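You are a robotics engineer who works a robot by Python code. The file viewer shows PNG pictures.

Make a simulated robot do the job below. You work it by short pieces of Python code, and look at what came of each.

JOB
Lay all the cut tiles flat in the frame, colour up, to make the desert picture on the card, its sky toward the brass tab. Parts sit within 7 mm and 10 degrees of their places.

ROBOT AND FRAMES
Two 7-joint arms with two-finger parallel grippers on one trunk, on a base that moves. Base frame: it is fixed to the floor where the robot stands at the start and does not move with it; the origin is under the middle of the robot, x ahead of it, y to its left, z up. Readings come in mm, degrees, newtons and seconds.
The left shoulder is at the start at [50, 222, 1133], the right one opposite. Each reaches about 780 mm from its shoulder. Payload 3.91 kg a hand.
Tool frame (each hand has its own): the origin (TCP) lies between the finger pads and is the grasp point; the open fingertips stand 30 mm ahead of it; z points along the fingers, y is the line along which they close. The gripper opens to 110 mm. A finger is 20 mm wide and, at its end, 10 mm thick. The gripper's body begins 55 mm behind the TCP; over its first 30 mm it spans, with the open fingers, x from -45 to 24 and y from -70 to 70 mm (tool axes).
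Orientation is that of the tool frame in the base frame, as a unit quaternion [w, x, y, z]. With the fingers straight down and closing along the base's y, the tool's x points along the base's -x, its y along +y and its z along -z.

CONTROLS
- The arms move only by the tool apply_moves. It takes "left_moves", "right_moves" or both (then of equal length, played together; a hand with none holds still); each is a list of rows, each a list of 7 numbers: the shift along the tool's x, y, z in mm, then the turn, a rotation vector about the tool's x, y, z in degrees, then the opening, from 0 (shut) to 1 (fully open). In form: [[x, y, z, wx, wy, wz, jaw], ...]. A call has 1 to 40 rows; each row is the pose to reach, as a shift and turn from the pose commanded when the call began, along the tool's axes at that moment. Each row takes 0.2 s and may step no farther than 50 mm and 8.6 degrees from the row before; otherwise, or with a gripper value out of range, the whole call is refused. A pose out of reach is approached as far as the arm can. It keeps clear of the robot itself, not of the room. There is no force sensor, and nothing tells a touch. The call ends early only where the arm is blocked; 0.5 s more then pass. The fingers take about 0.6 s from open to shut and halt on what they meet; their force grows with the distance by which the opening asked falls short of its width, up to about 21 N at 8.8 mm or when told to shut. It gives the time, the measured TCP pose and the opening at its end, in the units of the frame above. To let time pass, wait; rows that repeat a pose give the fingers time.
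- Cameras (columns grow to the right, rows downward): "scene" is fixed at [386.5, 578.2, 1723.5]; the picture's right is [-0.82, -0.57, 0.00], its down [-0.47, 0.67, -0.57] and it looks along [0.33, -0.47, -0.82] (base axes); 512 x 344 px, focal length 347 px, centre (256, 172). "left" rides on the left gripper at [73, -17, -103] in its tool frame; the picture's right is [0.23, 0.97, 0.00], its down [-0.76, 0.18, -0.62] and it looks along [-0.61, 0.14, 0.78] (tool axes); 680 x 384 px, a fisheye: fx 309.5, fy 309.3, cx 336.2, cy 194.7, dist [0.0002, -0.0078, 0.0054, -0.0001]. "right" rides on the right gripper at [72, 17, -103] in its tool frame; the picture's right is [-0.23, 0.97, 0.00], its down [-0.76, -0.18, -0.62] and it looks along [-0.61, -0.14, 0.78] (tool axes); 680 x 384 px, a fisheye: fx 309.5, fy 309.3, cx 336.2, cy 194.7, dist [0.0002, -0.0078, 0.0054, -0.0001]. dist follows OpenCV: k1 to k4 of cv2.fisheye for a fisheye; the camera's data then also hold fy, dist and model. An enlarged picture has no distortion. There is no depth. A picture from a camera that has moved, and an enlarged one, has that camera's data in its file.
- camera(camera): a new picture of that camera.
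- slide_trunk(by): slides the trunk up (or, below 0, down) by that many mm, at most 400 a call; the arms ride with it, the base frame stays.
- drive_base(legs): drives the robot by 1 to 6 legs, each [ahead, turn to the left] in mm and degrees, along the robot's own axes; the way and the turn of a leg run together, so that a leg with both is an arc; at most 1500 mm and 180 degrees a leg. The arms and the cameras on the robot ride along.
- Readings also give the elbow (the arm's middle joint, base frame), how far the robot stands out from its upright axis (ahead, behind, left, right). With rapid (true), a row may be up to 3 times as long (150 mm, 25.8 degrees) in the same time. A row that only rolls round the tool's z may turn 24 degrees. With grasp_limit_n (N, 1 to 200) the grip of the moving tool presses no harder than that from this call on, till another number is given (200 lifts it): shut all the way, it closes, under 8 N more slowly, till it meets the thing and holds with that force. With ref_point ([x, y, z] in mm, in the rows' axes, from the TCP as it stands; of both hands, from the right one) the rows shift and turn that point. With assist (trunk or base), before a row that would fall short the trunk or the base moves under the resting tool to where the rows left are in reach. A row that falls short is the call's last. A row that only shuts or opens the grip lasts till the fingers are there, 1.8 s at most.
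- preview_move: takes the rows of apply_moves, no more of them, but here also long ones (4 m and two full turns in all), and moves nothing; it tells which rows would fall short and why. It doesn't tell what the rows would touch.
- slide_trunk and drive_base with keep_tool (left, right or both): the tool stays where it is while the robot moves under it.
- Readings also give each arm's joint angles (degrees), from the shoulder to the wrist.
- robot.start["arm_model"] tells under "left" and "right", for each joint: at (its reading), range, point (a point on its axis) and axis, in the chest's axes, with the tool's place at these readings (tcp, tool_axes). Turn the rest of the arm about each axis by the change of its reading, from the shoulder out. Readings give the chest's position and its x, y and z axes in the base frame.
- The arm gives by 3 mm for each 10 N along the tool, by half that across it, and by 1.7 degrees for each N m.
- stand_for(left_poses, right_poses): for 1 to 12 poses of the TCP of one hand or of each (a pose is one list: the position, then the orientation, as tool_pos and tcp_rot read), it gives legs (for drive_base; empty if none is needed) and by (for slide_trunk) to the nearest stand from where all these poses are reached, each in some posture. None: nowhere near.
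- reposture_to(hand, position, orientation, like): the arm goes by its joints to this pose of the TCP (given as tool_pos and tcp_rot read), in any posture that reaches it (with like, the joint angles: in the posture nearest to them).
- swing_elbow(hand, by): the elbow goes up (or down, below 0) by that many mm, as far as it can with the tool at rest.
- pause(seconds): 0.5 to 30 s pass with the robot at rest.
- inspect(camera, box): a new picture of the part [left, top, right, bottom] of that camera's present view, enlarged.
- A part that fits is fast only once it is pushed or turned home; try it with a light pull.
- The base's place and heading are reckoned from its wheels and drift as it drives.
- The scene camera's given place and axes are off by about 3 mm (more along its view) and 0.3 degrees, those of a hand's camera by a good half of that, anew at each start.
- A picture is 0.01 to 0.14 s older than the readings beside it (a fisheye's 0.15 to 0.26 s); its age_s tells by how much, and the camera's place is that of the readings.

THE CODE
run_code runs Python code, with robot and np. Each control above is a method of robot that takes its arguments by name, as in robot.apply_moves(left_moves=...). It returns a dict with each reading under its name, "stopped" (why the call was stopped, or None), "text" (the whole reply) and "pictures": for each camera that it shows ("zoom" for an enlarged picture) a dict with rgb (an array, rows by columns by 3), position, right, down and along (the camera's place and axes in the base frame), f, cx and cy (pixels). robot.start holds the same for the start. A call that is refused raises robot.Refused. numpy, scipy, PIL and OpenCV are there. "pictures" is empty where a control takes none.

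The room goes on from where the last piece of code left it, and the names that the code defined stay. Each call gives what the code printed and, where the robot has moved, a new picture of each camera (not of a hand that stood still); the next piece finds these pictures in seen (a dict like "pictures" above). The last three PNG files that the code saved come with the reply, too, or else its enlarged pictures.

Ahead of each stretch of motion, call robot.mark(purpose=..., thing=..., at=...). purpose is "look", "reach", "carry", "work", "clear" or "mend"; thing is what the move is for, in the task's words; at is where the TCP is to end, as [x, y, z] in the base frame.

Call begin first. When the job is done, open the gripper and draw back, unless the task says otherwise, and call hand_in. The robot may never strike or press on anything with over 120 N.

Request:
begin()

```text
The code runs in /workdir/runs/start0.
t: 0.0
left_tool_pos: [351.7, 198.8, 1133.2]
left_tcp_rot: [0.001, -0.001, 1.0, 0.0]
left_opening: 110.3
left_joint angles: [126.6, 51.3, -95.2, 112.9, 120.4, -102.3, 64.1]
left_elbow: [213.3, 444.1, 1252.1]
right_tool_pos: [384.4, -121.0, 1132.5]
right_tcp_rot: [0.0, 0.0, 1.0, 0.0]
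right_opening: 109.8
right_joint angles: [102.8, 32.8, -68.7, 102.4, -71.9, 114.5, -104.3]
right_elbow: [302.5, -367.5, 1200.3]
trunk travel left (down, up): [-375.0, 107.0]
robot x, y, heading: [0.4, -0.2, -0.0]
stands out: [430.0, 293.0, 504.0, 435.0]
chest position: [0.7, 0.8, 1132.8]
chest axes: [[1.0, 0.0, 0.0], [0.0, 1.0, 0.0], [0.0, 0.0, 1.0]]
at 0 s; pictures: scene, right, left
```

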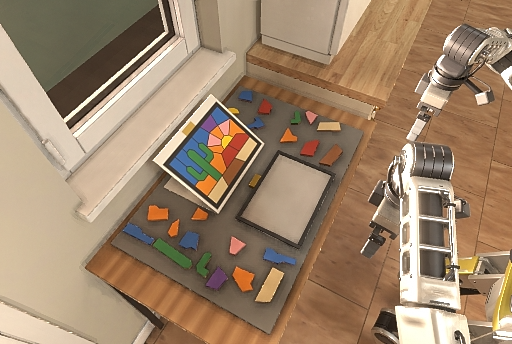

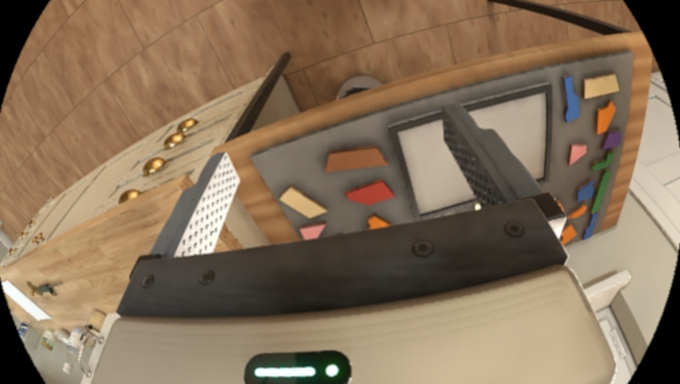

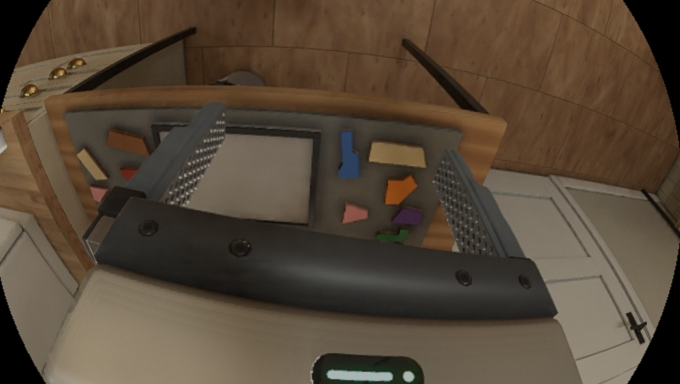

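```python
import numpy as np, cv2, json
from PIL import Image
print(robot.start.keys())
for k,v in robot.start['pictures'].items():
    print(k,{a:(b if a!='rgb' else b.shape) for a,b in v.items()})
print(robot.start['arm_model'])
r=robot.inspect(camera='scene',box=[150,90,270,215])
z=r['pictures']['zoom']; print({a:(b if a!='rgb' else b.shape) for a,b in z.items()})
Image.fromarray(z['rgb']).save('card.png')
```

```text
dict_keys(['stopped', 'text', 't', 'left_tool_pos', 'left_tcp_rot', 'left_opening', 'left_joint angles', 'left_elbow', 'right_tool_pos', 'right_tcp_rot', 'right_opening', 'right_joint angles', 'right_elbow', 'trunk travel left (down, up)', 'robot x, y, heading', 'stands out', 'chest position', 'chest axes', 'pictures', 'arm_model'])
scene {'position': array([ 386.5,  578.2, 1723.5]), 'right': array([-0.8188, -0.5741,  0.    ]), 'down': array([-0.4714,  0.6724, -0.5707]), 'along': array([ 0.3276, -0.4673, -0.8212]), 'f': 346.6, 'cx': 256.0, 'cy': 172.0, 'age_s': 0.121, 'rgb': (344, 512, 3)}
right {'position': array([ 311.6, -103.3, 1236.7]), 'right': array([ 0.2294,  0.9733, -0.    ]), 'down': array([ 0.7616, -0.1795,  0.6227]), 'along': array([ 0.6061, -0.1428, -0.7826]), 'f': 309.5, 'cx': 336.2, 'cy': 194.7, 'fy': 309.3, 'dist': array([ 0.0002, -0.0078,  0.0054, -0.0001]), 'model': 'fisheye', 'age_s': 0.235, 'rgb': (384, 680, 3)}
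left {'position': array([ 278. ,  183.2, 1236.3]), 'right': array([-0.229 ,  0.9734,  0.    ]), 'down': array([0.761 , 0.179 , 0.6235]), 'along': array([ 0.607 ,  0.1429, -0.7817]), 'f': 309.5, 'cx': 336.2, 'cy': 194.7, 'fy': 309.3, 'dist': array([ 0.0002, -0.0078,  0.0054, -0.0001]), 'model': 'fisheye', 'age_s': 0.191, 'rgb': (384, 680, 3)}
{'left': {'at': [126.55, 51.32, -95.21, 112.95, 120.4, -102.35, 64.05], 'range': [[-66.0, 170.0], [-23.0, 147.0], [-147.0, 147.0], [2.0, 144.0], [-164.0, 164.0], [-115.0, 115.0], [-172.0, 172.0]], 'point': [[50.0, 157.8, 0.0], [50.0, 222.2, 0.0], [94.8, 291.9, 33.2], [213.0, 442.1, 118.6], [267.1, 370.8, 148.2], [351.1, 198.9, 190.1], [351.1, 198.9, 135.1]], 'axis': [[0.0, -1.0, 0.0], [-0.5956, 0.0, 0.8033], [-0.5021, -0.7806, -0.3722], [0.5362, 0.0567, -0.8422], [-0.4291, 0.8775, -0.2141], [-0.8983, -0.4394, -0.0006], [-0.0007, 0.0, 1.0]], 'slides': [False, False, False, False, False, False, False], 'tcp': [351.2, 198.9, 0.1], 'tool_axes': [[-1.0, -0.002, -0.0007], [-0.002, 1.0, 0.0], [0.0007, 0.0, -1.0]]}, 'right': {'at': [102.79, 32.76, -68.68, 102.38, -71.94, 114.53, -104.32], 'range': [[-66.0, 170.0], [-23.0, 147.0], [-147.0, 147.0], [2.0, 144.0], [-164.0, 164.0], [-115.0, 115.0], [-172.0, 172.0]], 'point': [[50.0, -157.8, 0.0], [50.0, -222.2, 0.0], [123.2, -270.6, 16.6], [302.3, -367.6, 64.7], [340.8, -293.6, 108.7], [385.0, -121.1, 190.0], [385.0, -121.0, 135.0]], 'axis': [[0.0, -1.0, 0.0], [0.2214, 0.0, -0.9752], [0.82, -0.5412, 0.1862], [-0.3981, -0.3057, 0.8649], [0.2257, 0.8812, 0.4154], [-0.9687, 0.248, 0.0002], [-0.0001, 0.0004, -1.0]], 'slides': [False, False, False, False, False, False, False], 'tcp': [385.0, -121.0, 0.0], 'tool_axes': [[-1.0, 0.0007, 0.0001], [0.0007, 1.0, 0.0004], [-0.0001, 0.0004, -1.0]]}}
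{'position': array([ 386.5,  578.2, 1723.5]), 'right': array([-0.8188, -0.5741,  0.    ]), 'down': array([-0.4714,  0.6724, -0.5707]), 'along': array([ 0.3276, -0.4673, -0.8212]), 'f': 953.8, 'cx': 382.6, 'cy': 225.7, 'age_s': 0.121, 'rgb': (344, 512, 3)}
at 0 s; pictures: card.png
```

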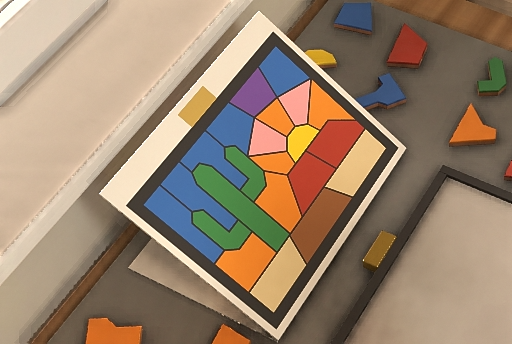

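```python
def mosaic(cam, x0,y0,x1,y1, S=6, bw=84,bh=56):
    W=int((x1-x0)*S);H=int((y1-y0)*S)
    acc=np.zeros((H,W,3));wt=np.zeros((H,W))
    base=robot.start['pictures']['scene']
    f0=base['f'];cx0=base['cx'];cy0=base['cy']
    for yy in range(y0,y1-6,bh-8):
        for xx in range(x0,x1-6,bw-8):
            xx=min(xx,512-bw);yy=min(yy,344-bh)
            z=robot.inspect(camera=cam,box=[xx,yy,xx+bw,yy+bh])['pictures']['zoom']
            s=z['f']/f0
            # mosaic camera: f=f0*S, cx=(cx0-x0)*S
            k=S/s
            M=np.array([[k,0,(cx0-x0)*S-0.5-k*(z['cx']-0.5)],[0,k,(cy0-y0)*S-0.5-k*(z['cy']-0.5)]])
            im=cv2.warpAffine(z['rgb'].astype(np.float32),M,(W,H),flags=cv2.INTER_CUBIC)
            m=np.zeros(z['rgb'].shape[:2],np.float32);m[3:-3,3:-3]=1
            m=cv2.distanceTransform(m.astype(np.uint8),cv2.DIST_L2,3)
            m=cv2.warpAffine(m,M,(W,H))
            acc+=im*m[...,None];wt+=m
    out=(acc/np.maximum(wt,1e-6)[...,None]).clip(0,255).astype(np.uint8)
    c=dict(base);c['rgb']=out;c['f']=f0*S;c['cx']=(cx0-x0)*S;c['cy']=(cy0-y0)*S
    return c
z=robot.inspect(camera='scene',box=[150,90,234,146])['pictures']['zoom'];print({a:(b if a!='rgb' else b.shape) for a,b in z.items()})
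M0=mosaic('scene',100,68,380,344)
Image.fromarray(M0['rgb']).save('m0.png')
print(M0['rgb'].shape)
```

```text
{'position': array([ 386.5,  578.2, 1723.5]), 'right': array([-0.8188, -0.5741,  0.    ]), 'down': array([-0.4714,  0.6724, -0.5707]), 'along': array([ 0.3276, -0.4673, -0.8212]), 'f': 2112.5, 'cx': 646.1, 'cy': 501.1, 'age_s': 0.121, 'rgb': (344, 512, 3)}
(1656, 1680, 3)
at 0 s; pictures: m0.png
```

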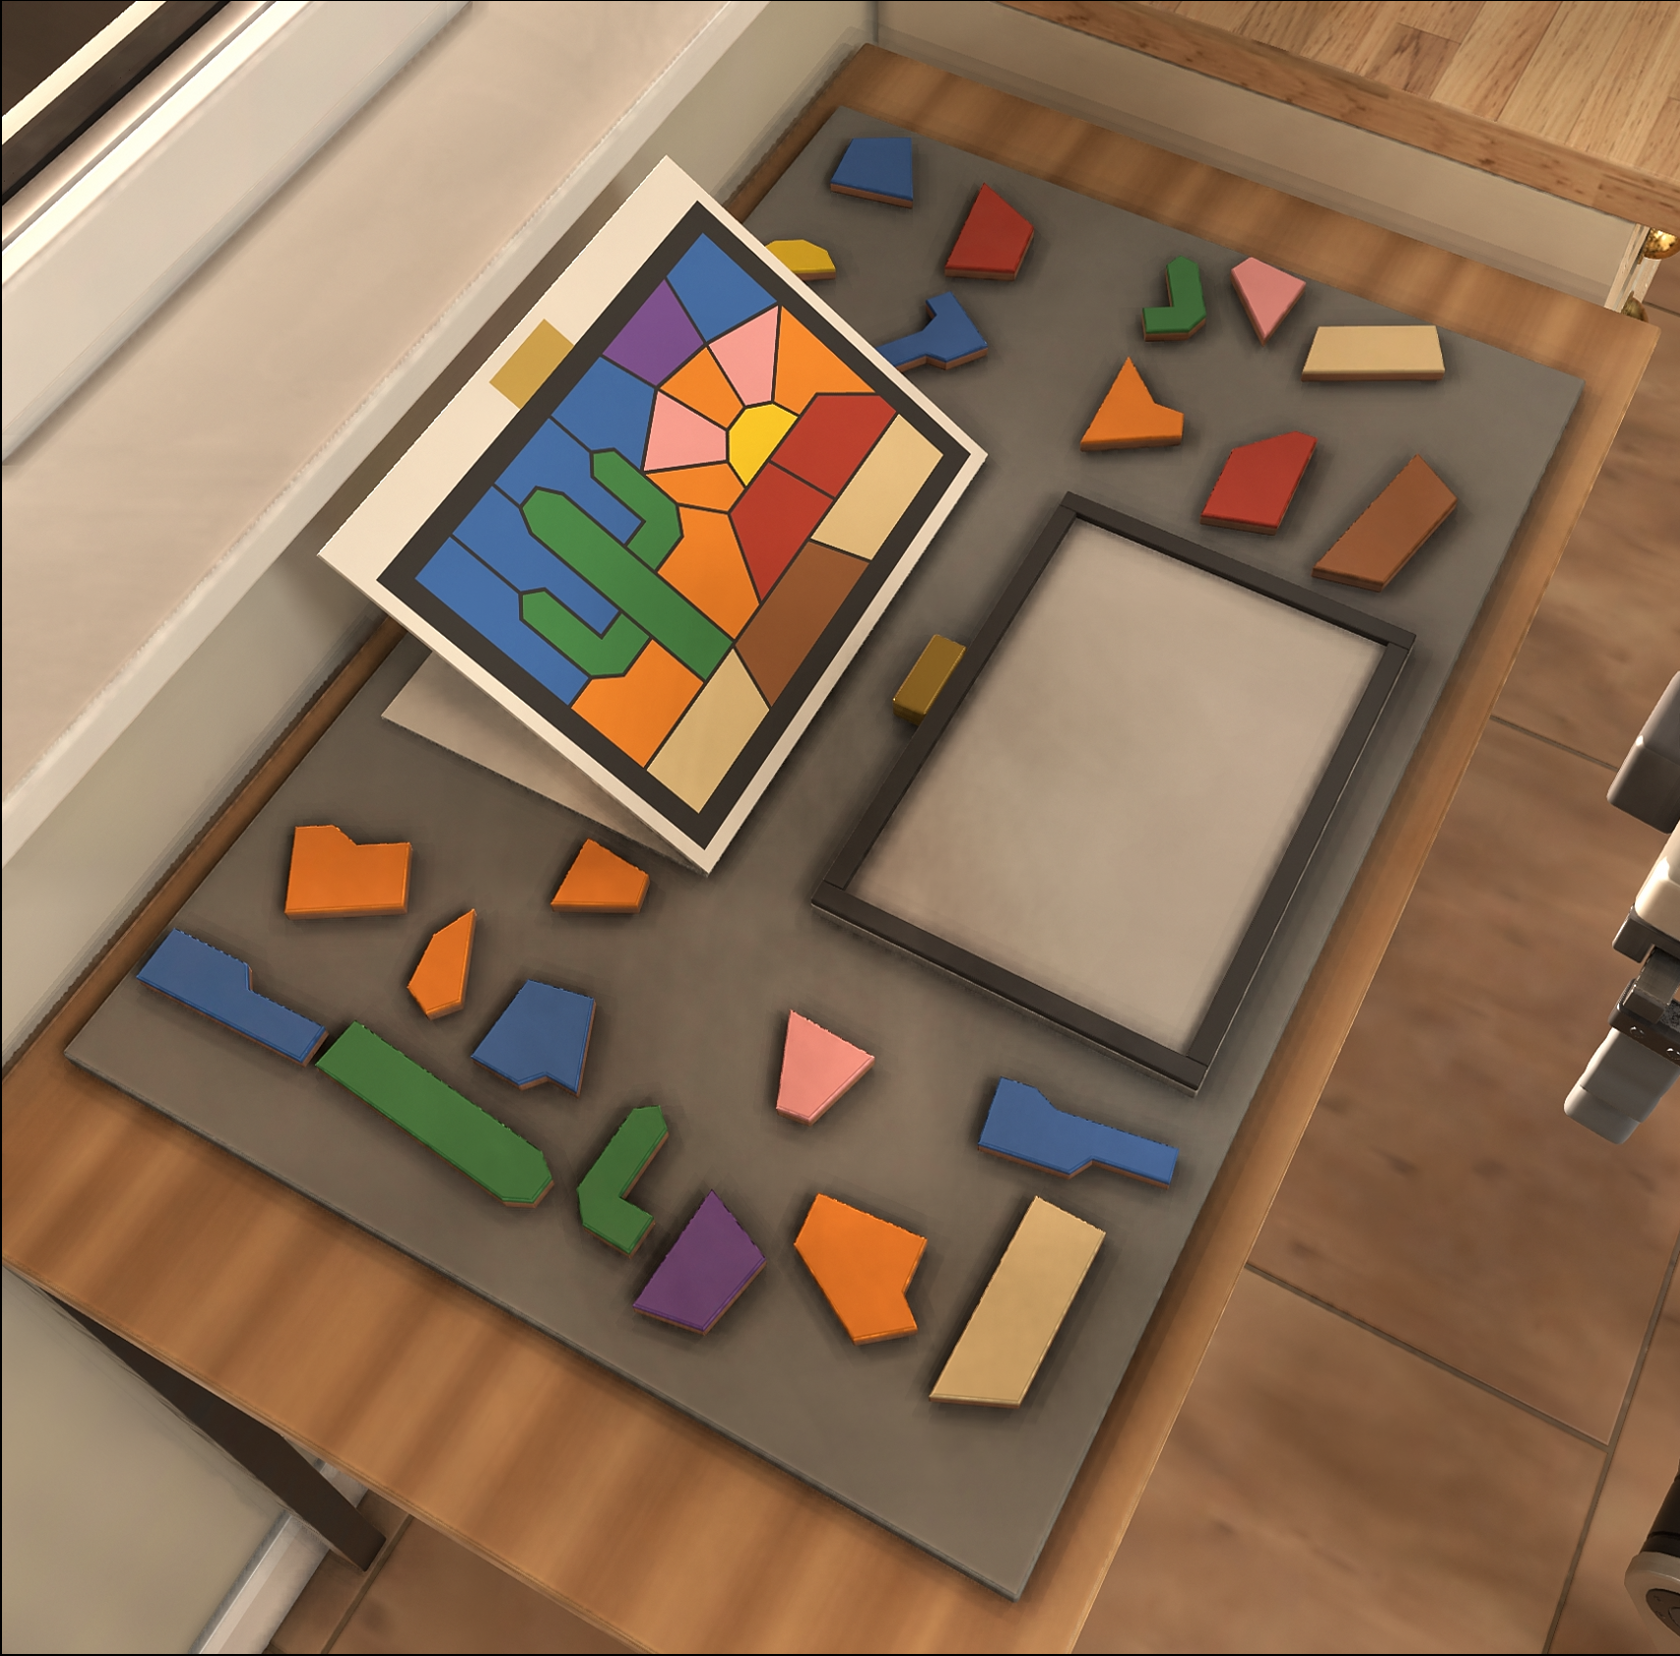

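```python
def info(z): return {a:(np.round(b,4).tolist() if isinstance(b,np.ndarray) else b) for a,b in z.items() if a!='rgb'}
ZL=robot.inspect(camera='left',box=[210,110,440,250])['pictures']['zoom'];print(info(ZL))
ZR=robot.inspect(camera='right',box=[270,95,470,235])['pictures']['zoom'];print(info(ZR))
ZR2=robot.inspect(camera='right',box=[480,60,640,240])['pictures']['zoom'];print(info(ZR2))
for n,z in (('zl',ZL),('zr',ZR),('zr2',ZR2)):
    Image.fromarray(z['rgb']).resize((z['rgb'].shape[1]*2,z['rgb'].shape[0]*2),Image.LANCZOS).save(n+'.png')
```

```text
{'position': [278.0, 183.2, 1236.3], 'right': [-0.229, 0.9734, 0.0], 'down': [0.761, 0.179, 0.6235], 'along': [0.607, 0.1429, -0.7817], 'f': 847.9, 'cx': 376.4, 'cy': 385.1, 'age_s': 0.191}
{'position': [311.6, -103.3, 1236.7], 'right': [0.2294, 0.9733, -0.0], 'down': [0.7616, -0.1795, 0.6227], 'along': [0.6061, -0.1428, -0.7826], 'f': 964.5, 'cx': 217.0, 'cy': 445.0, 'age_s': 0.235}
{'position': [311.6, -103.3, 1236.7], 'right': [0.2294, 0.9733, -0.0], 'down': [0.7616, -0.1795, 0.6227], 'along': [0.6061, -0.1428, -0.7826], 'f': 572.0, 'cx': -289.1, 'cy': 489.9, 'age_s': 0.235}
at 0 s; pictures: zl.png, zr.png, zr2.png
```

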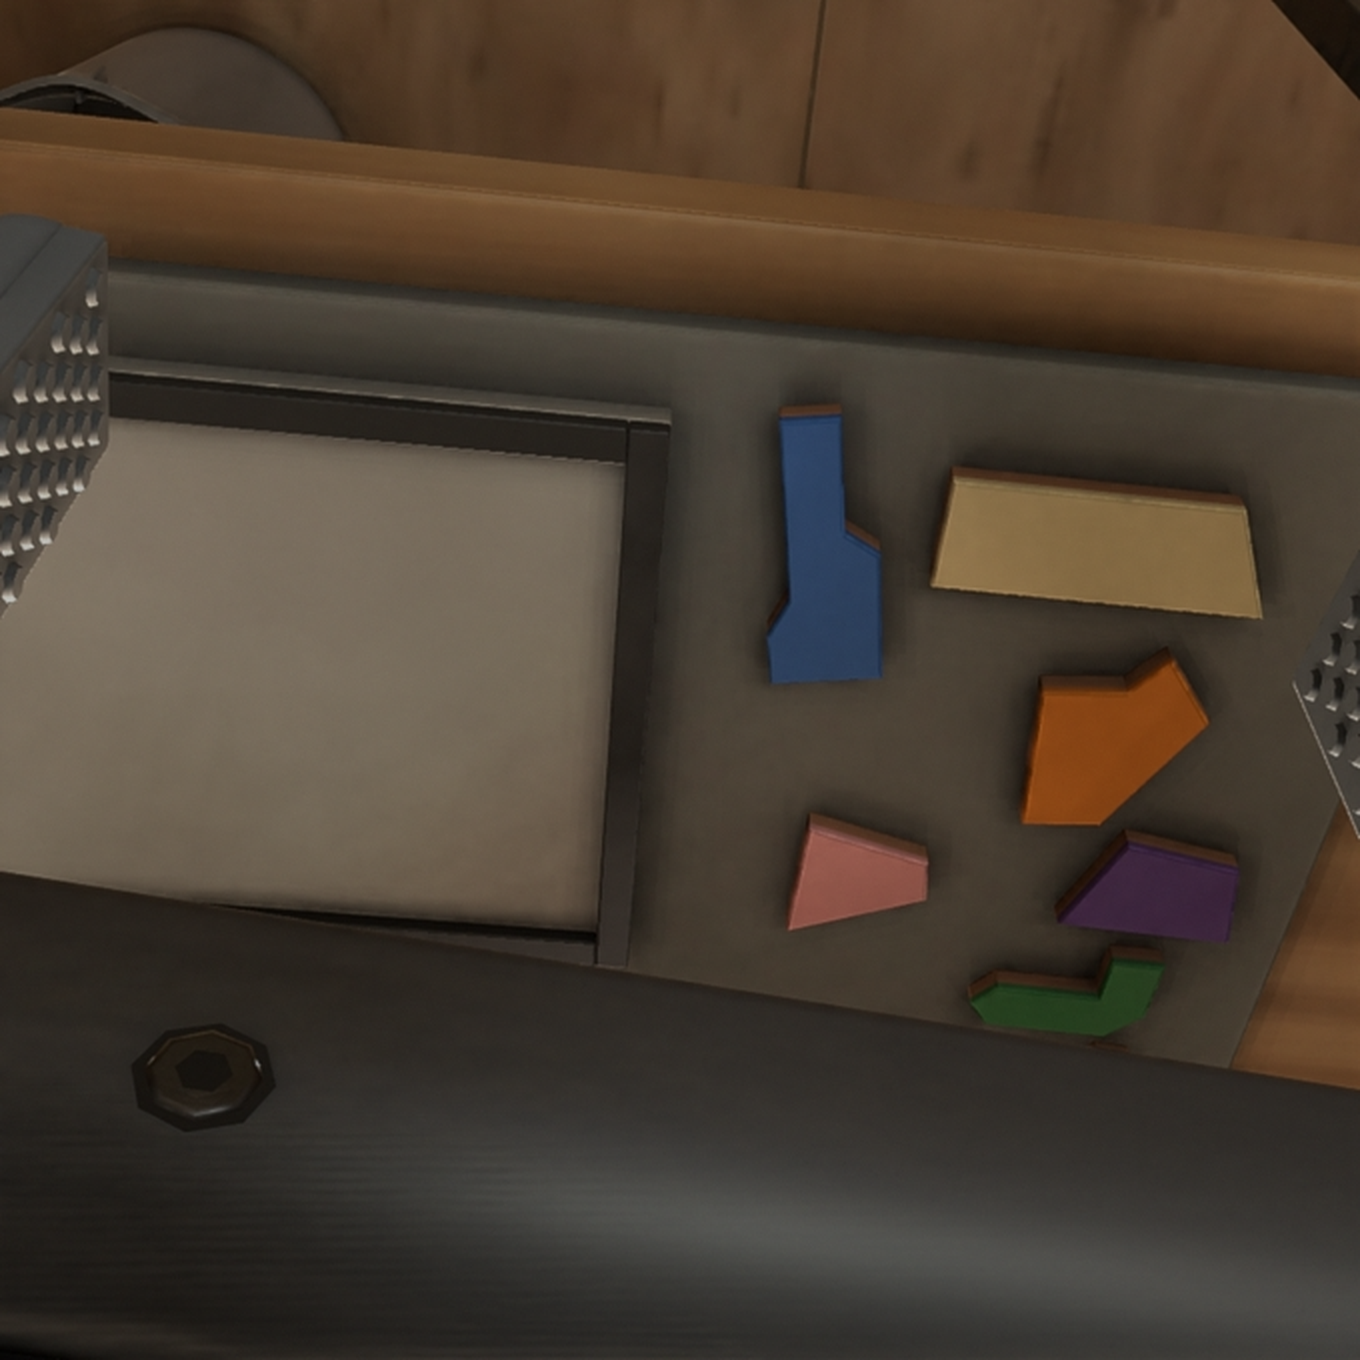

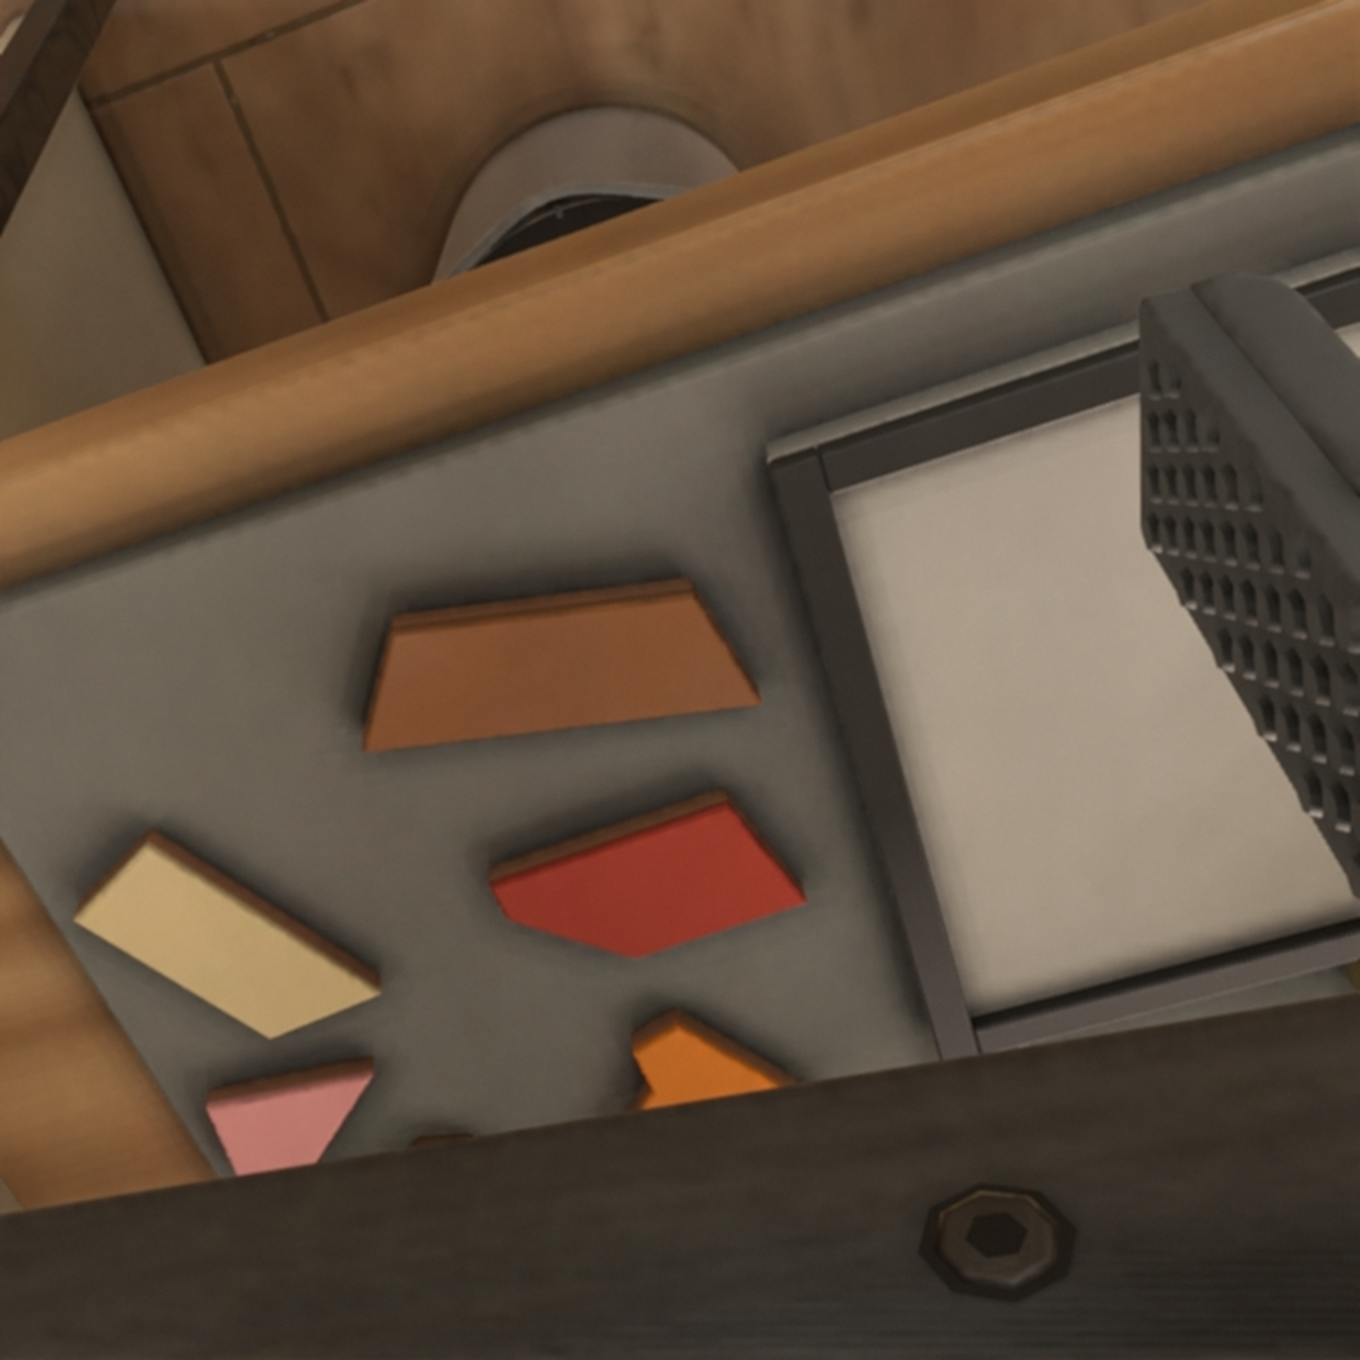

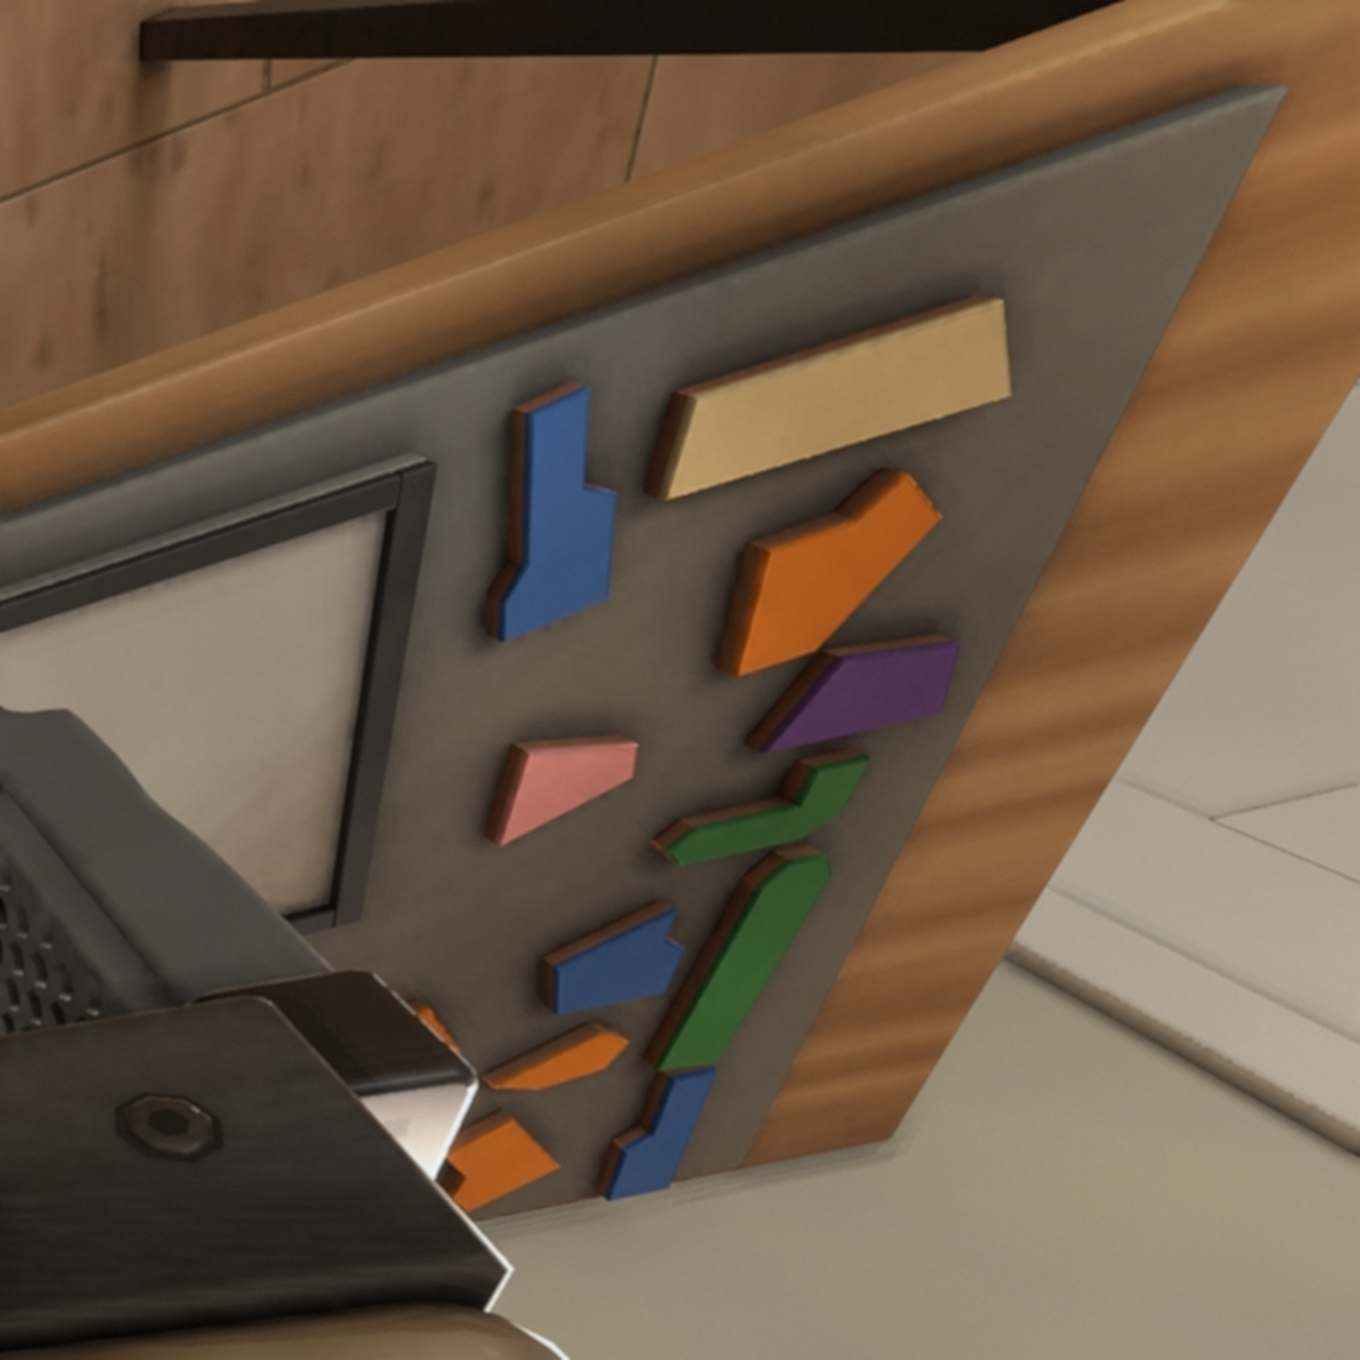

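```python
def ray(c,u,v):
    d=c['right']*(u-c['cx'])/c['f']+c['down']*(v-c['cy'])/c['f']+c['along']
    return np.array(c['position'],float),d/np.linalg.norm(d)
def proj(c,P):
    P=np.asarray(P,float)-c['position']
    x=P@c['right'];y=P@c['down'];z=P@c['along']
    return np.stack([c['cx']+c['f']*x/z,c['cy']+c['f']*y/z],-1)
def onz(c,u,v,z):
    o,d=ray(c,u,v);return o+d*(z-o[2])/d[2]
def tri(obs):
    A=np.zeros((3,3));b=np.zeros(3)
    rs=[ray(*o) for o in obs]
    for o,d in rs:
        Pm=np.eye(3)-np.outer(d,d);A+=Pm;b+=Pm@o
    X=np.linalg.solve(A,b)
    return X,[round(float(np.linalg.norm(np.cross(X-o,d))),1) for o,d in rs]
h=lambda c,u,v:(c,u/2,v/2)
pts={'be1':[(M0,1037,1197),h(ZL,933,586),h(ZR2,669,499)],
'be2':[(M0,1105,1232),h(ZL,953,479),h(ZR2,692,396)],
'be3':[(M0,1021,1400),h(ZL,1246,506),h(ZR2,1003,299)],
'be4':[(M0,930,1396),h(ZL,1262,617),h(ZR2,1011,395)],
'pink':[(M0,791,1010),h(ZL,789,930),h(ZR2,502,846)],
'frameNL':[(M0,1200,1072),h(ZL,670,424),h(ZR2,436,464)],
'frameNR':[(M0,1416,636),h(ZR,769,463)],
'brown':[(M0,1418,455),h(ZR,364,751)],
'brown2':[(M0,1313,570),h(ZR,761,702)],
'beR':[(M0,1319,326),h(ZR,272,1039)],
'matNL':[(M0,1018,1596),h(ZR2,1287,88)],
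}
for k,o in pts.items():
    X,e=tri(o);print(k,X.round(1),e)
    if len(o)==3: print('   hands only',tri(o[1:])[0].round(1), 'scene+L',tri(o[:2])[0].round(1))
```

```text
be1 [527.9 294.  818.2] [5.2, 3.5, 1.7]
   hands only [525.9 295.4 817.1] scene+L [529.6 293.5 815.8]
be2 [494.2 289.4 816.2] [5.9, 3.7, 2.3]
   hands only [491.9 291.1 814.8] scene+L [496.  288.9 813.9]
be3 [483.7 371.1 818.4] [6.8, 5.1, 1.7]
   hands only [481.8 374.5 815.1] scene+L [484.9 371.  817. ]
be4 [516.9 391.4 817.7] [5.9, 4.3, 1.6]
   hands only [515.4 394.3 814.9] scene+L [518.1 391.2 816.5]
pink [672.3 286.3 817.9] [5.2, 3.7, 1.6]
   hands only [671.6 288.5 815.5] scene+L [674.  285.7 816.1]
frameNL [494.8 206.9 823.8] [9.2, 6.9, 2.4]
   hands only [492.6 210.4 819.1] scene+L [497.1 205.7 820.2]
frameNR [532.7 -74.4 817.3] [3.5, 3.5]
brown [ 591.6 -189.   813.5] [2.2, 2.2]
brown2 [600.4 -84.3 813.7] [2.3, 2.3]
beR [ 685.1 -241.9  814.8] [2.3, 2.3]
matNL [445.8 431.2 808.7] [3.8, 3.8]
at 0 s; pictures: none, as the robot has not moved
```

```python
def topview(c,z,x0,x1,y0,y1,s=2.0):
    # image: up = +x, left = +y
    H=int((x1-x0)*s);W=int((y1-y0)*s)
    X=x1-(np.arange(H)+0.5)/s;Y=y1-(np.arange(W)+0.5)/s
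    P=np.stack(list(np.meshgrid(X,Y,indexing='ij'))+[np.full((H,W),z)],-1)
    uv=projc(c,P).astype(np.float32)-0.5
    return cv2.remap(c['rgb'],uv[...,0],uv[...,1],cv2.INTER_CUBIC)
def projc(c,P):
    P=np.asarray(P,float)-c['position']
    x=P@c['right'];y=P@c['down'];z=P@c['along']
    if c.get('model')=='fisheye':
        r=np.hypot(x,y);th=np.arctan2(r,z);k=c['dist']
        td=th*(1+k[0]*th**2+k[1]*th**4+k[2]*th**6+k[3]*th**8)
        s=td/np.maximum(r,1e-9)
        return np.stack([c['cx']+c['f']*x*s,c['cy']+c['fy']*y*s],-1)
    z=np.where(z>1e-3,z,1e-3)
    return np.stack([c['cx']+c['f']*x/z,c['cy']+c['f']*y/z],-1)
T=topview(M0,815,420,1000,-320,500,2)
Image.fromarray(T).save('top.png')
cq=np.float32([[416,578],[703,233],[943,455],[698,812]])
Hc=cv2.getPerspectiveTransform(cq-0.5,np.float32([[100,100],[1420,100],[1420,1000],[100,1000]])-0.5)
C=cv2.warpPerspective(M0['rgb'],Hc,(1520,1100),flags=cv2.INTER_CUBIC)
Image.fromarray(C).save('cardr.png')
```

```text
at 0 s; pictures: top.png, cardr.png
```

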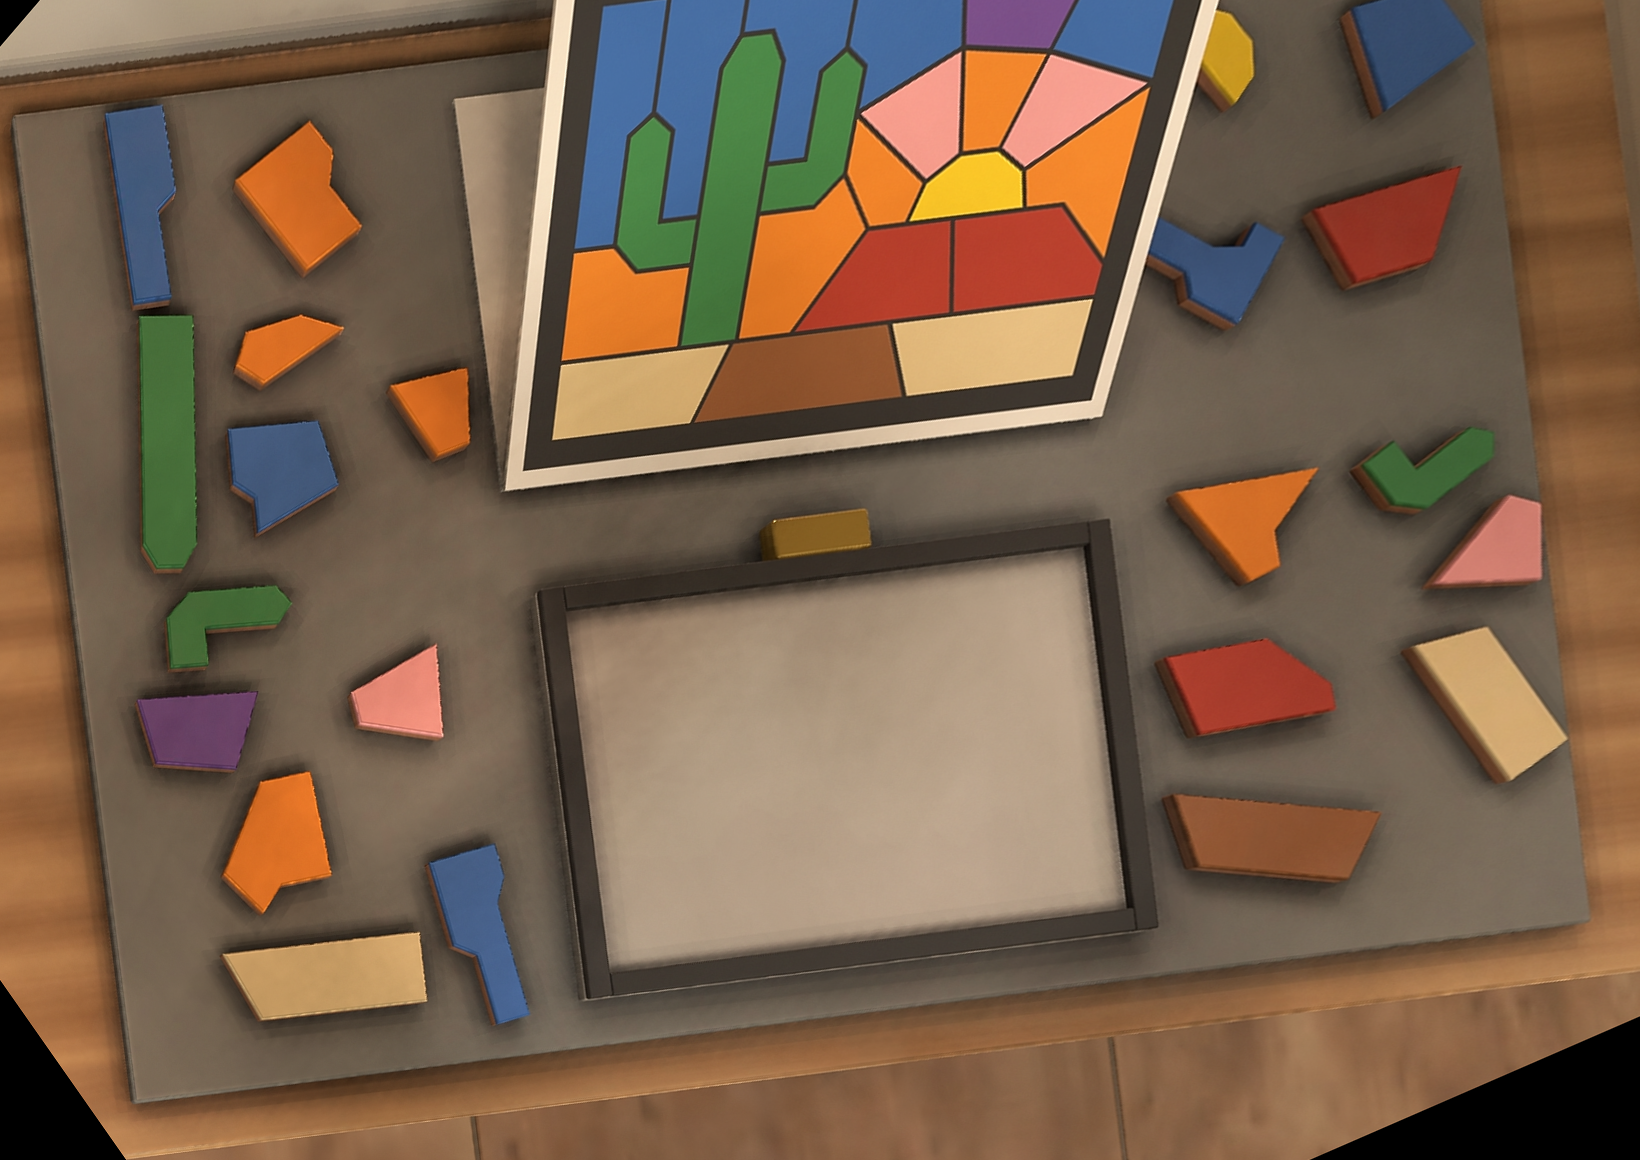

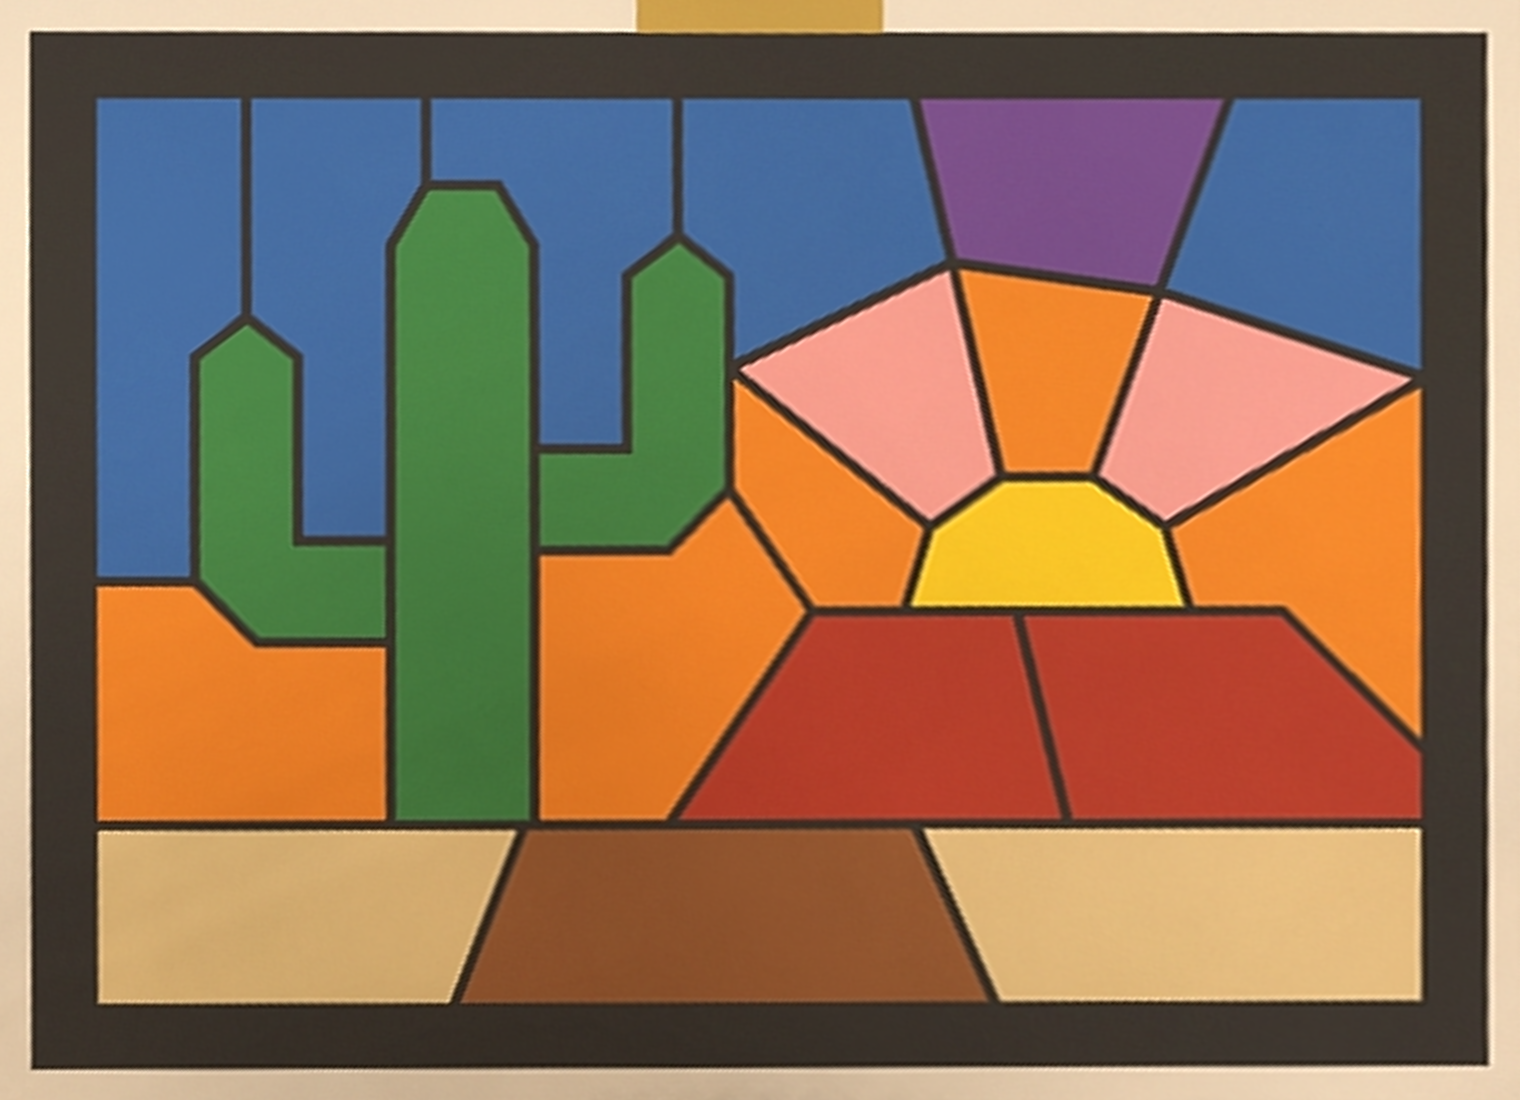

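```python
from scipy.spatial.transform import Rotation as Rot
def Rdown(yaw):
    # yaw=0: tool x -> -X (camera toward robot), y -> +Y
    return Rot.from_euler('z',yaw,degrees=True).as_matrix()@np.diag([-1.,1,-1])
def q_of(R):
    q=Rot.from_matrix(R).as_quat();return [float(q[3]),float(q[0]),float(q[1]),float(q[2])]
def R_of(q): return Rot.from_quat([q[1],q[2],q[3],q[0]]).as_matrix()
def pose(p,yaw): return [float(a) for a in p]+q_of(Rdown(yaw))
for lp,rp in [([pose([900,430,840],0),pose([540,60,840],0)],[pose([973,-205,840],0),pose([540,60,840],0)]),
              (None,[pose([973,-205,840],0)]),(None,[pose([973,-205,840],90)]),(None,[pose([973,-205,920],0)]),([pose([700,0,840],0)],None)]:
    kw={}
    if lp: kw['left_poses']=lp
    if rp: kw['right_poses']=rp
    r=robot.stand_for(**kw);print(r['text'] if isinstance(r,dict) else r)
M1=mosaic('scene',340,0,512,344,S=3,bw=170,bh=114)
Image.fromarray(M1['rgb']).save('m1.png')
z=robot.inspect(camera='left',box=[400,120,560,290])['pictures']['zoom'];Image.fromarray(z['rgb']).save('f1.png')
z=robot.inspect(camera='right',box=[400,80,560,230])['pictures']['zoom'];Image.fromarray(z['rgb']).save('f2.png')
```

```text
legs: None
by: None
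legs: [[0.0, -14.0], [309.2, 0.0], [0.0, 44.0]]
by: -100.0
legs: [[0.0, -14.0], [309.2, 0.0], [0.0, 44.0]]
by: -100.0
legs: [[0.0, -14.0], [309.2, 0.0], [0.0, 44.0]]
by: 0.0
legs: [[0.0, -18.4], [237.2, 0.0], [0.0, 18.4]]
by: 0.0
at 0 s; pictures: scene, m1.png, f1.png, f2.png
```

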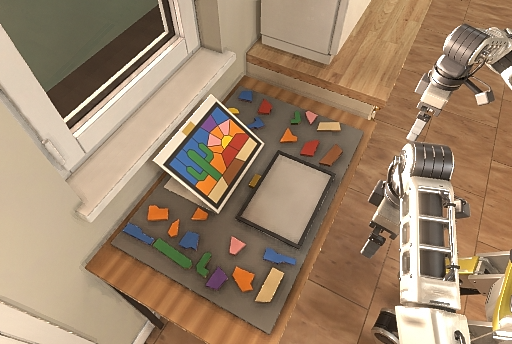

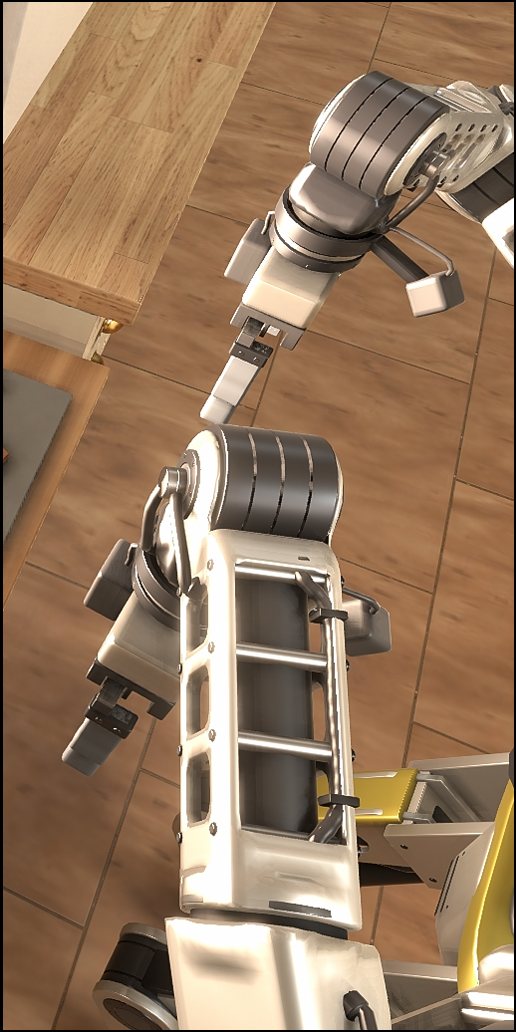

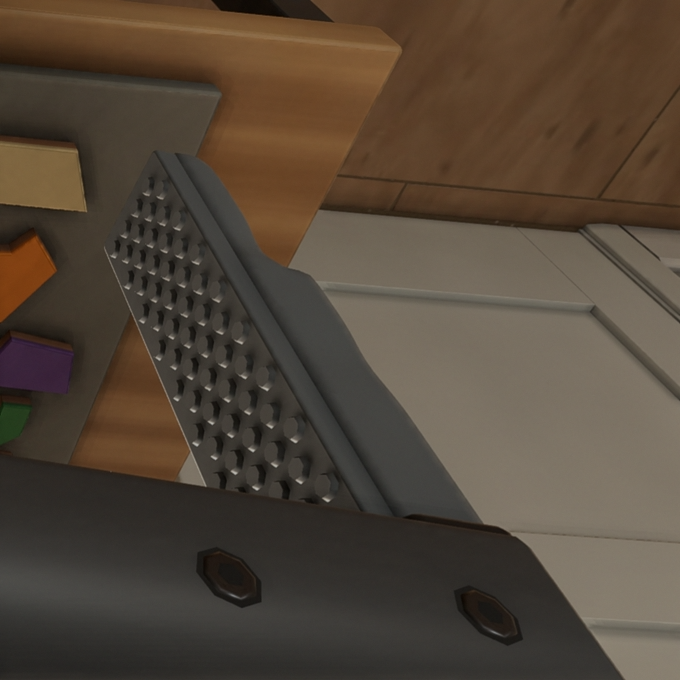

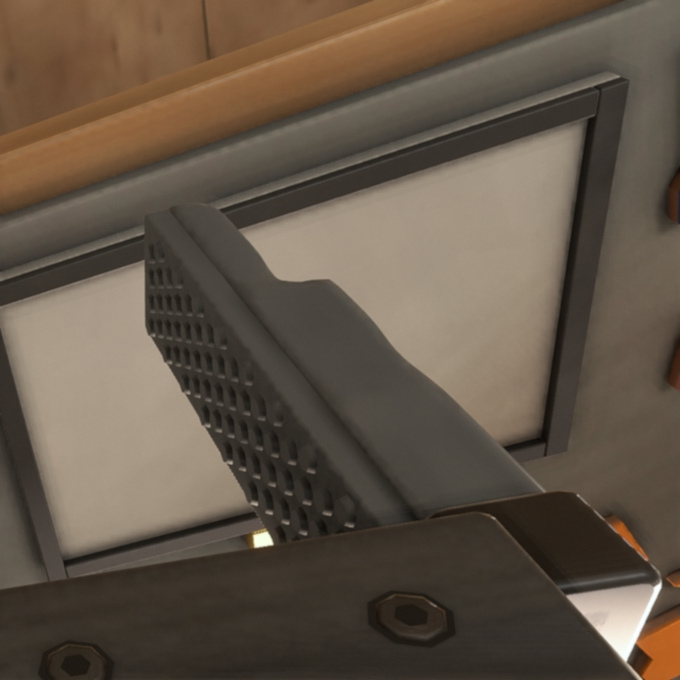

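```python
print('wheel',onz(M1,130,975,130).round(), onz(M1,95,990,80).round())
print('bin base',onz(ZR,610/2,108/2,0).round(),onz(ZL,190/2,28/2,0).round())
print('bin rim',tri([h(ZR,620,186),h(ZL,80,82)]))
print('table edge',[onz(M0,*p,803).round() for p in [(1658,330),(1075,1645),(865,45),(5,1075),(5,1265)]])
print('legs',onz(ZR2,145/2,55/2,0).round(), onz(M0,370,1565,0).round())
# card pose
obj=np.float32([[-143,100,0],[143,100,0],[143,-100,0],[-143,-100,0]])
img=np.float32([[377,579],[698,201],[961,455],[704,849]])
K=np.array([[M0['f'],0,M0['cx']],[0,M0['f'],M0['cy']],[0,0,1]])
bl=onz(M0,709,873,807);br=onz(M0,987,455,807);print(bl,br,np.linalg.norm(bl-br))
e=(br-bl)/np.linalg.norm(br-bl)
for nm,px,b in (('TL',(318,555),bl),('TR',(666,156),br)):
    o,d=ray(M0,*px);t=((b-o)@e)/(d@e);print(nm,(o+t*d).round())
print(robot.start['left_tcp_rot'],robot.start['left_tool_pos'])
for x in (250,280,300,320,340):
    for side,sg in (('left',1),):
        pass
for P in ([900,430,840],[902,352,840],[830,410,840],[793,283,840]):
    print(P,robot.stand_for(left_poses=[pose(P,0),pose([540,60,840],0)])['text'].replace('\n',' '))
for P in ([973,-205,840],[970,-110,840],[888,-195,840],[866,-110,840]):
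    print(P,robot.stand_for(right_poses=[pose(P,0),pose([540,60,840],0)])['text'].replace('\n',' '))
```

```text
wheel [117.  12. 130.] [143.  43.  80.]
bin base [692. -81.   0.] [ 688. -120.    0.]
bin rim (array([617.02734163, -89.01115423, 344.94723949]), [3.7, 3.7])
table edge [array([ 523., -369.,  803.]), array([421., 431., 803.]), array([1063., -304.,  803.]), array([963., 515., 803.]), array([893., 575., 803.])]
legs [442. 491.   0.] [925. 567.   0.]
[757.9638468  244.24945262 807.        ] [795.56409131 -55.83535047 807.        ] 302.4312606740666
TL [955. 269. 946.]
TR [991. -31. 947.]
[0.001, -0.001, 1.0, 0.0] [351.7, 198.8, 1133.2]
[900, 430, 840] legs: [[0.0, 45.0], [318.2, 0.0], [0.0, -105.0]] by: -100.0
[902, 352, 840] legs: [[0.0, 45.0], [318.2, 0.0], [0.0, -105.0]] by: 0.0
[830, 410, 840] legs: [[0.0, 26.6], [335.4, 0.0], [0.0, -26.6]] by: -100.0
[793, 283, 840] legs: [[300.0, 0.0]] by: 0.0
[973, -205, 840] legs: [[0.0, -14.0], [309.2, 0.0], [0.0, 44.0]] by: -100.0
[970, -110, 840] legs: [[0.0, -14.0], [309.2, 0.0], [0.0, 44.0]] by: -100.0
[888, -195, 840] legs: [[0.0, -14.0], [309.2, 0.0], [0.0, 44.0]] by: 0.0
[866, -110, 840] legs: [[0.0, 14.0], [309.2, 0.0], [0.0, 1.0]] by: 0.0
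at 0 s; pictures: scene
```

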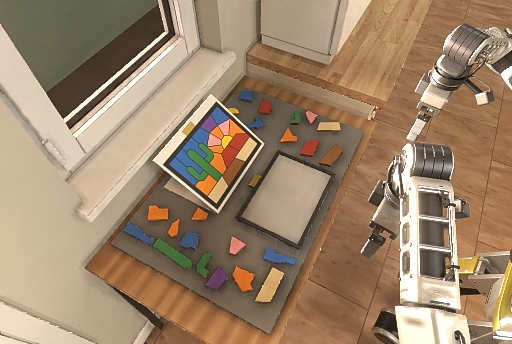

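```python
AM=robot.start['arm_model']
def fk(hand,q,full=False):
    m=AM[hand];R=np.eye(3);t=np.zeros(3);pts=[]
    for i in range(7):
        a=np.array(m['axis'][i]);a/=np.linalg.norm(a);p=np.array(m['point'][i])
        Ri=Rot.from_rotvec(a*np.radians(q[i]-m['at'][i])).as_matrix()
        pts.append(R@p+t)
        t=R@(p-Ri@p)+t;R=R@Ri
    P=R@np.array(m['tcp'])+t;Rt=R@np.array(m['tool_axes']).T
    return (P,Rt,pts) if full else (P,Rt)
def rel_row(p0,R0,p,R,jaw):
    return list(R0.T@(np.array(p)-p0))+list(Rot.from_matrix(R0.T@R).as_rotvec(degrees=True))+[jaw]
pL=np.array(robot.start['left_tool_pos']);RL=R_of(robot.start['left_tcp_rot'])
for tgt in ([600,222,940],[620,222,940],[640,222,940],[600,222,840],[560,222,840],[250,-60,940],[330,-120,940],[200,100,940]):
    r=robot.preview_move(left_moves=[rel_row(pL,RL,tgt,Rdown(0),1)])
    print(tgt,r['text'])
print(r.keys())
for e in (2,10,20,30,40):
    q=list(AM['left']['at']);q[3]=e;_,_,pts=fk('left',q,True);print(e,np.linalg.norm(pts[5]-pts[1]))
```

```text
[600, 222, 940] every row is in reach
[620, 222, 940] every row is in reach
[640, 222, 940] left hand would fall short: row 1 (row 1: the arm is stretched; short by 3.0 mm and 0.0 degrees; no clear posture reaches the last pose from here; it does with the base 100.0 mm ahead and 0.0 to the left; it does with the tool turned by [0.0, -15.0, 0.0] degrees about the base axes; with assist the robot looks for a place from which the rows are in reach)
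[600, 222, 840] every row is in reach
[560, 222, 840] every row is in reach
[250, -60, 940] every row is in reach
[330, -120, 940] left hand would fall short: row 1 (row 1: the arm would meet the other arm; short by 98.0 mm and 0.0 degrees; another posture of the arm reaches the last pose; with assist the robot looks for a place from which the rows are in reach)
[200, 100, 940] left hand would fall short: row 1 (row 1: joint 4 at its end (1 is at the shoulder); short by 71.0 mm and 0.0 degrees; the last pose is in reach with the trunk moved by -150.0 mm; with assist the robot looks for a place from which the rows are in reach)
dict_keys(['stopped', 'text', 'left hand would fall short', 'pictures'])
2 586.2286732020979
10 586.8760219768271
20 583.6665016596626
30 576.016155863229
40 563.9832582262006
at 0 s; pictures: scene
```

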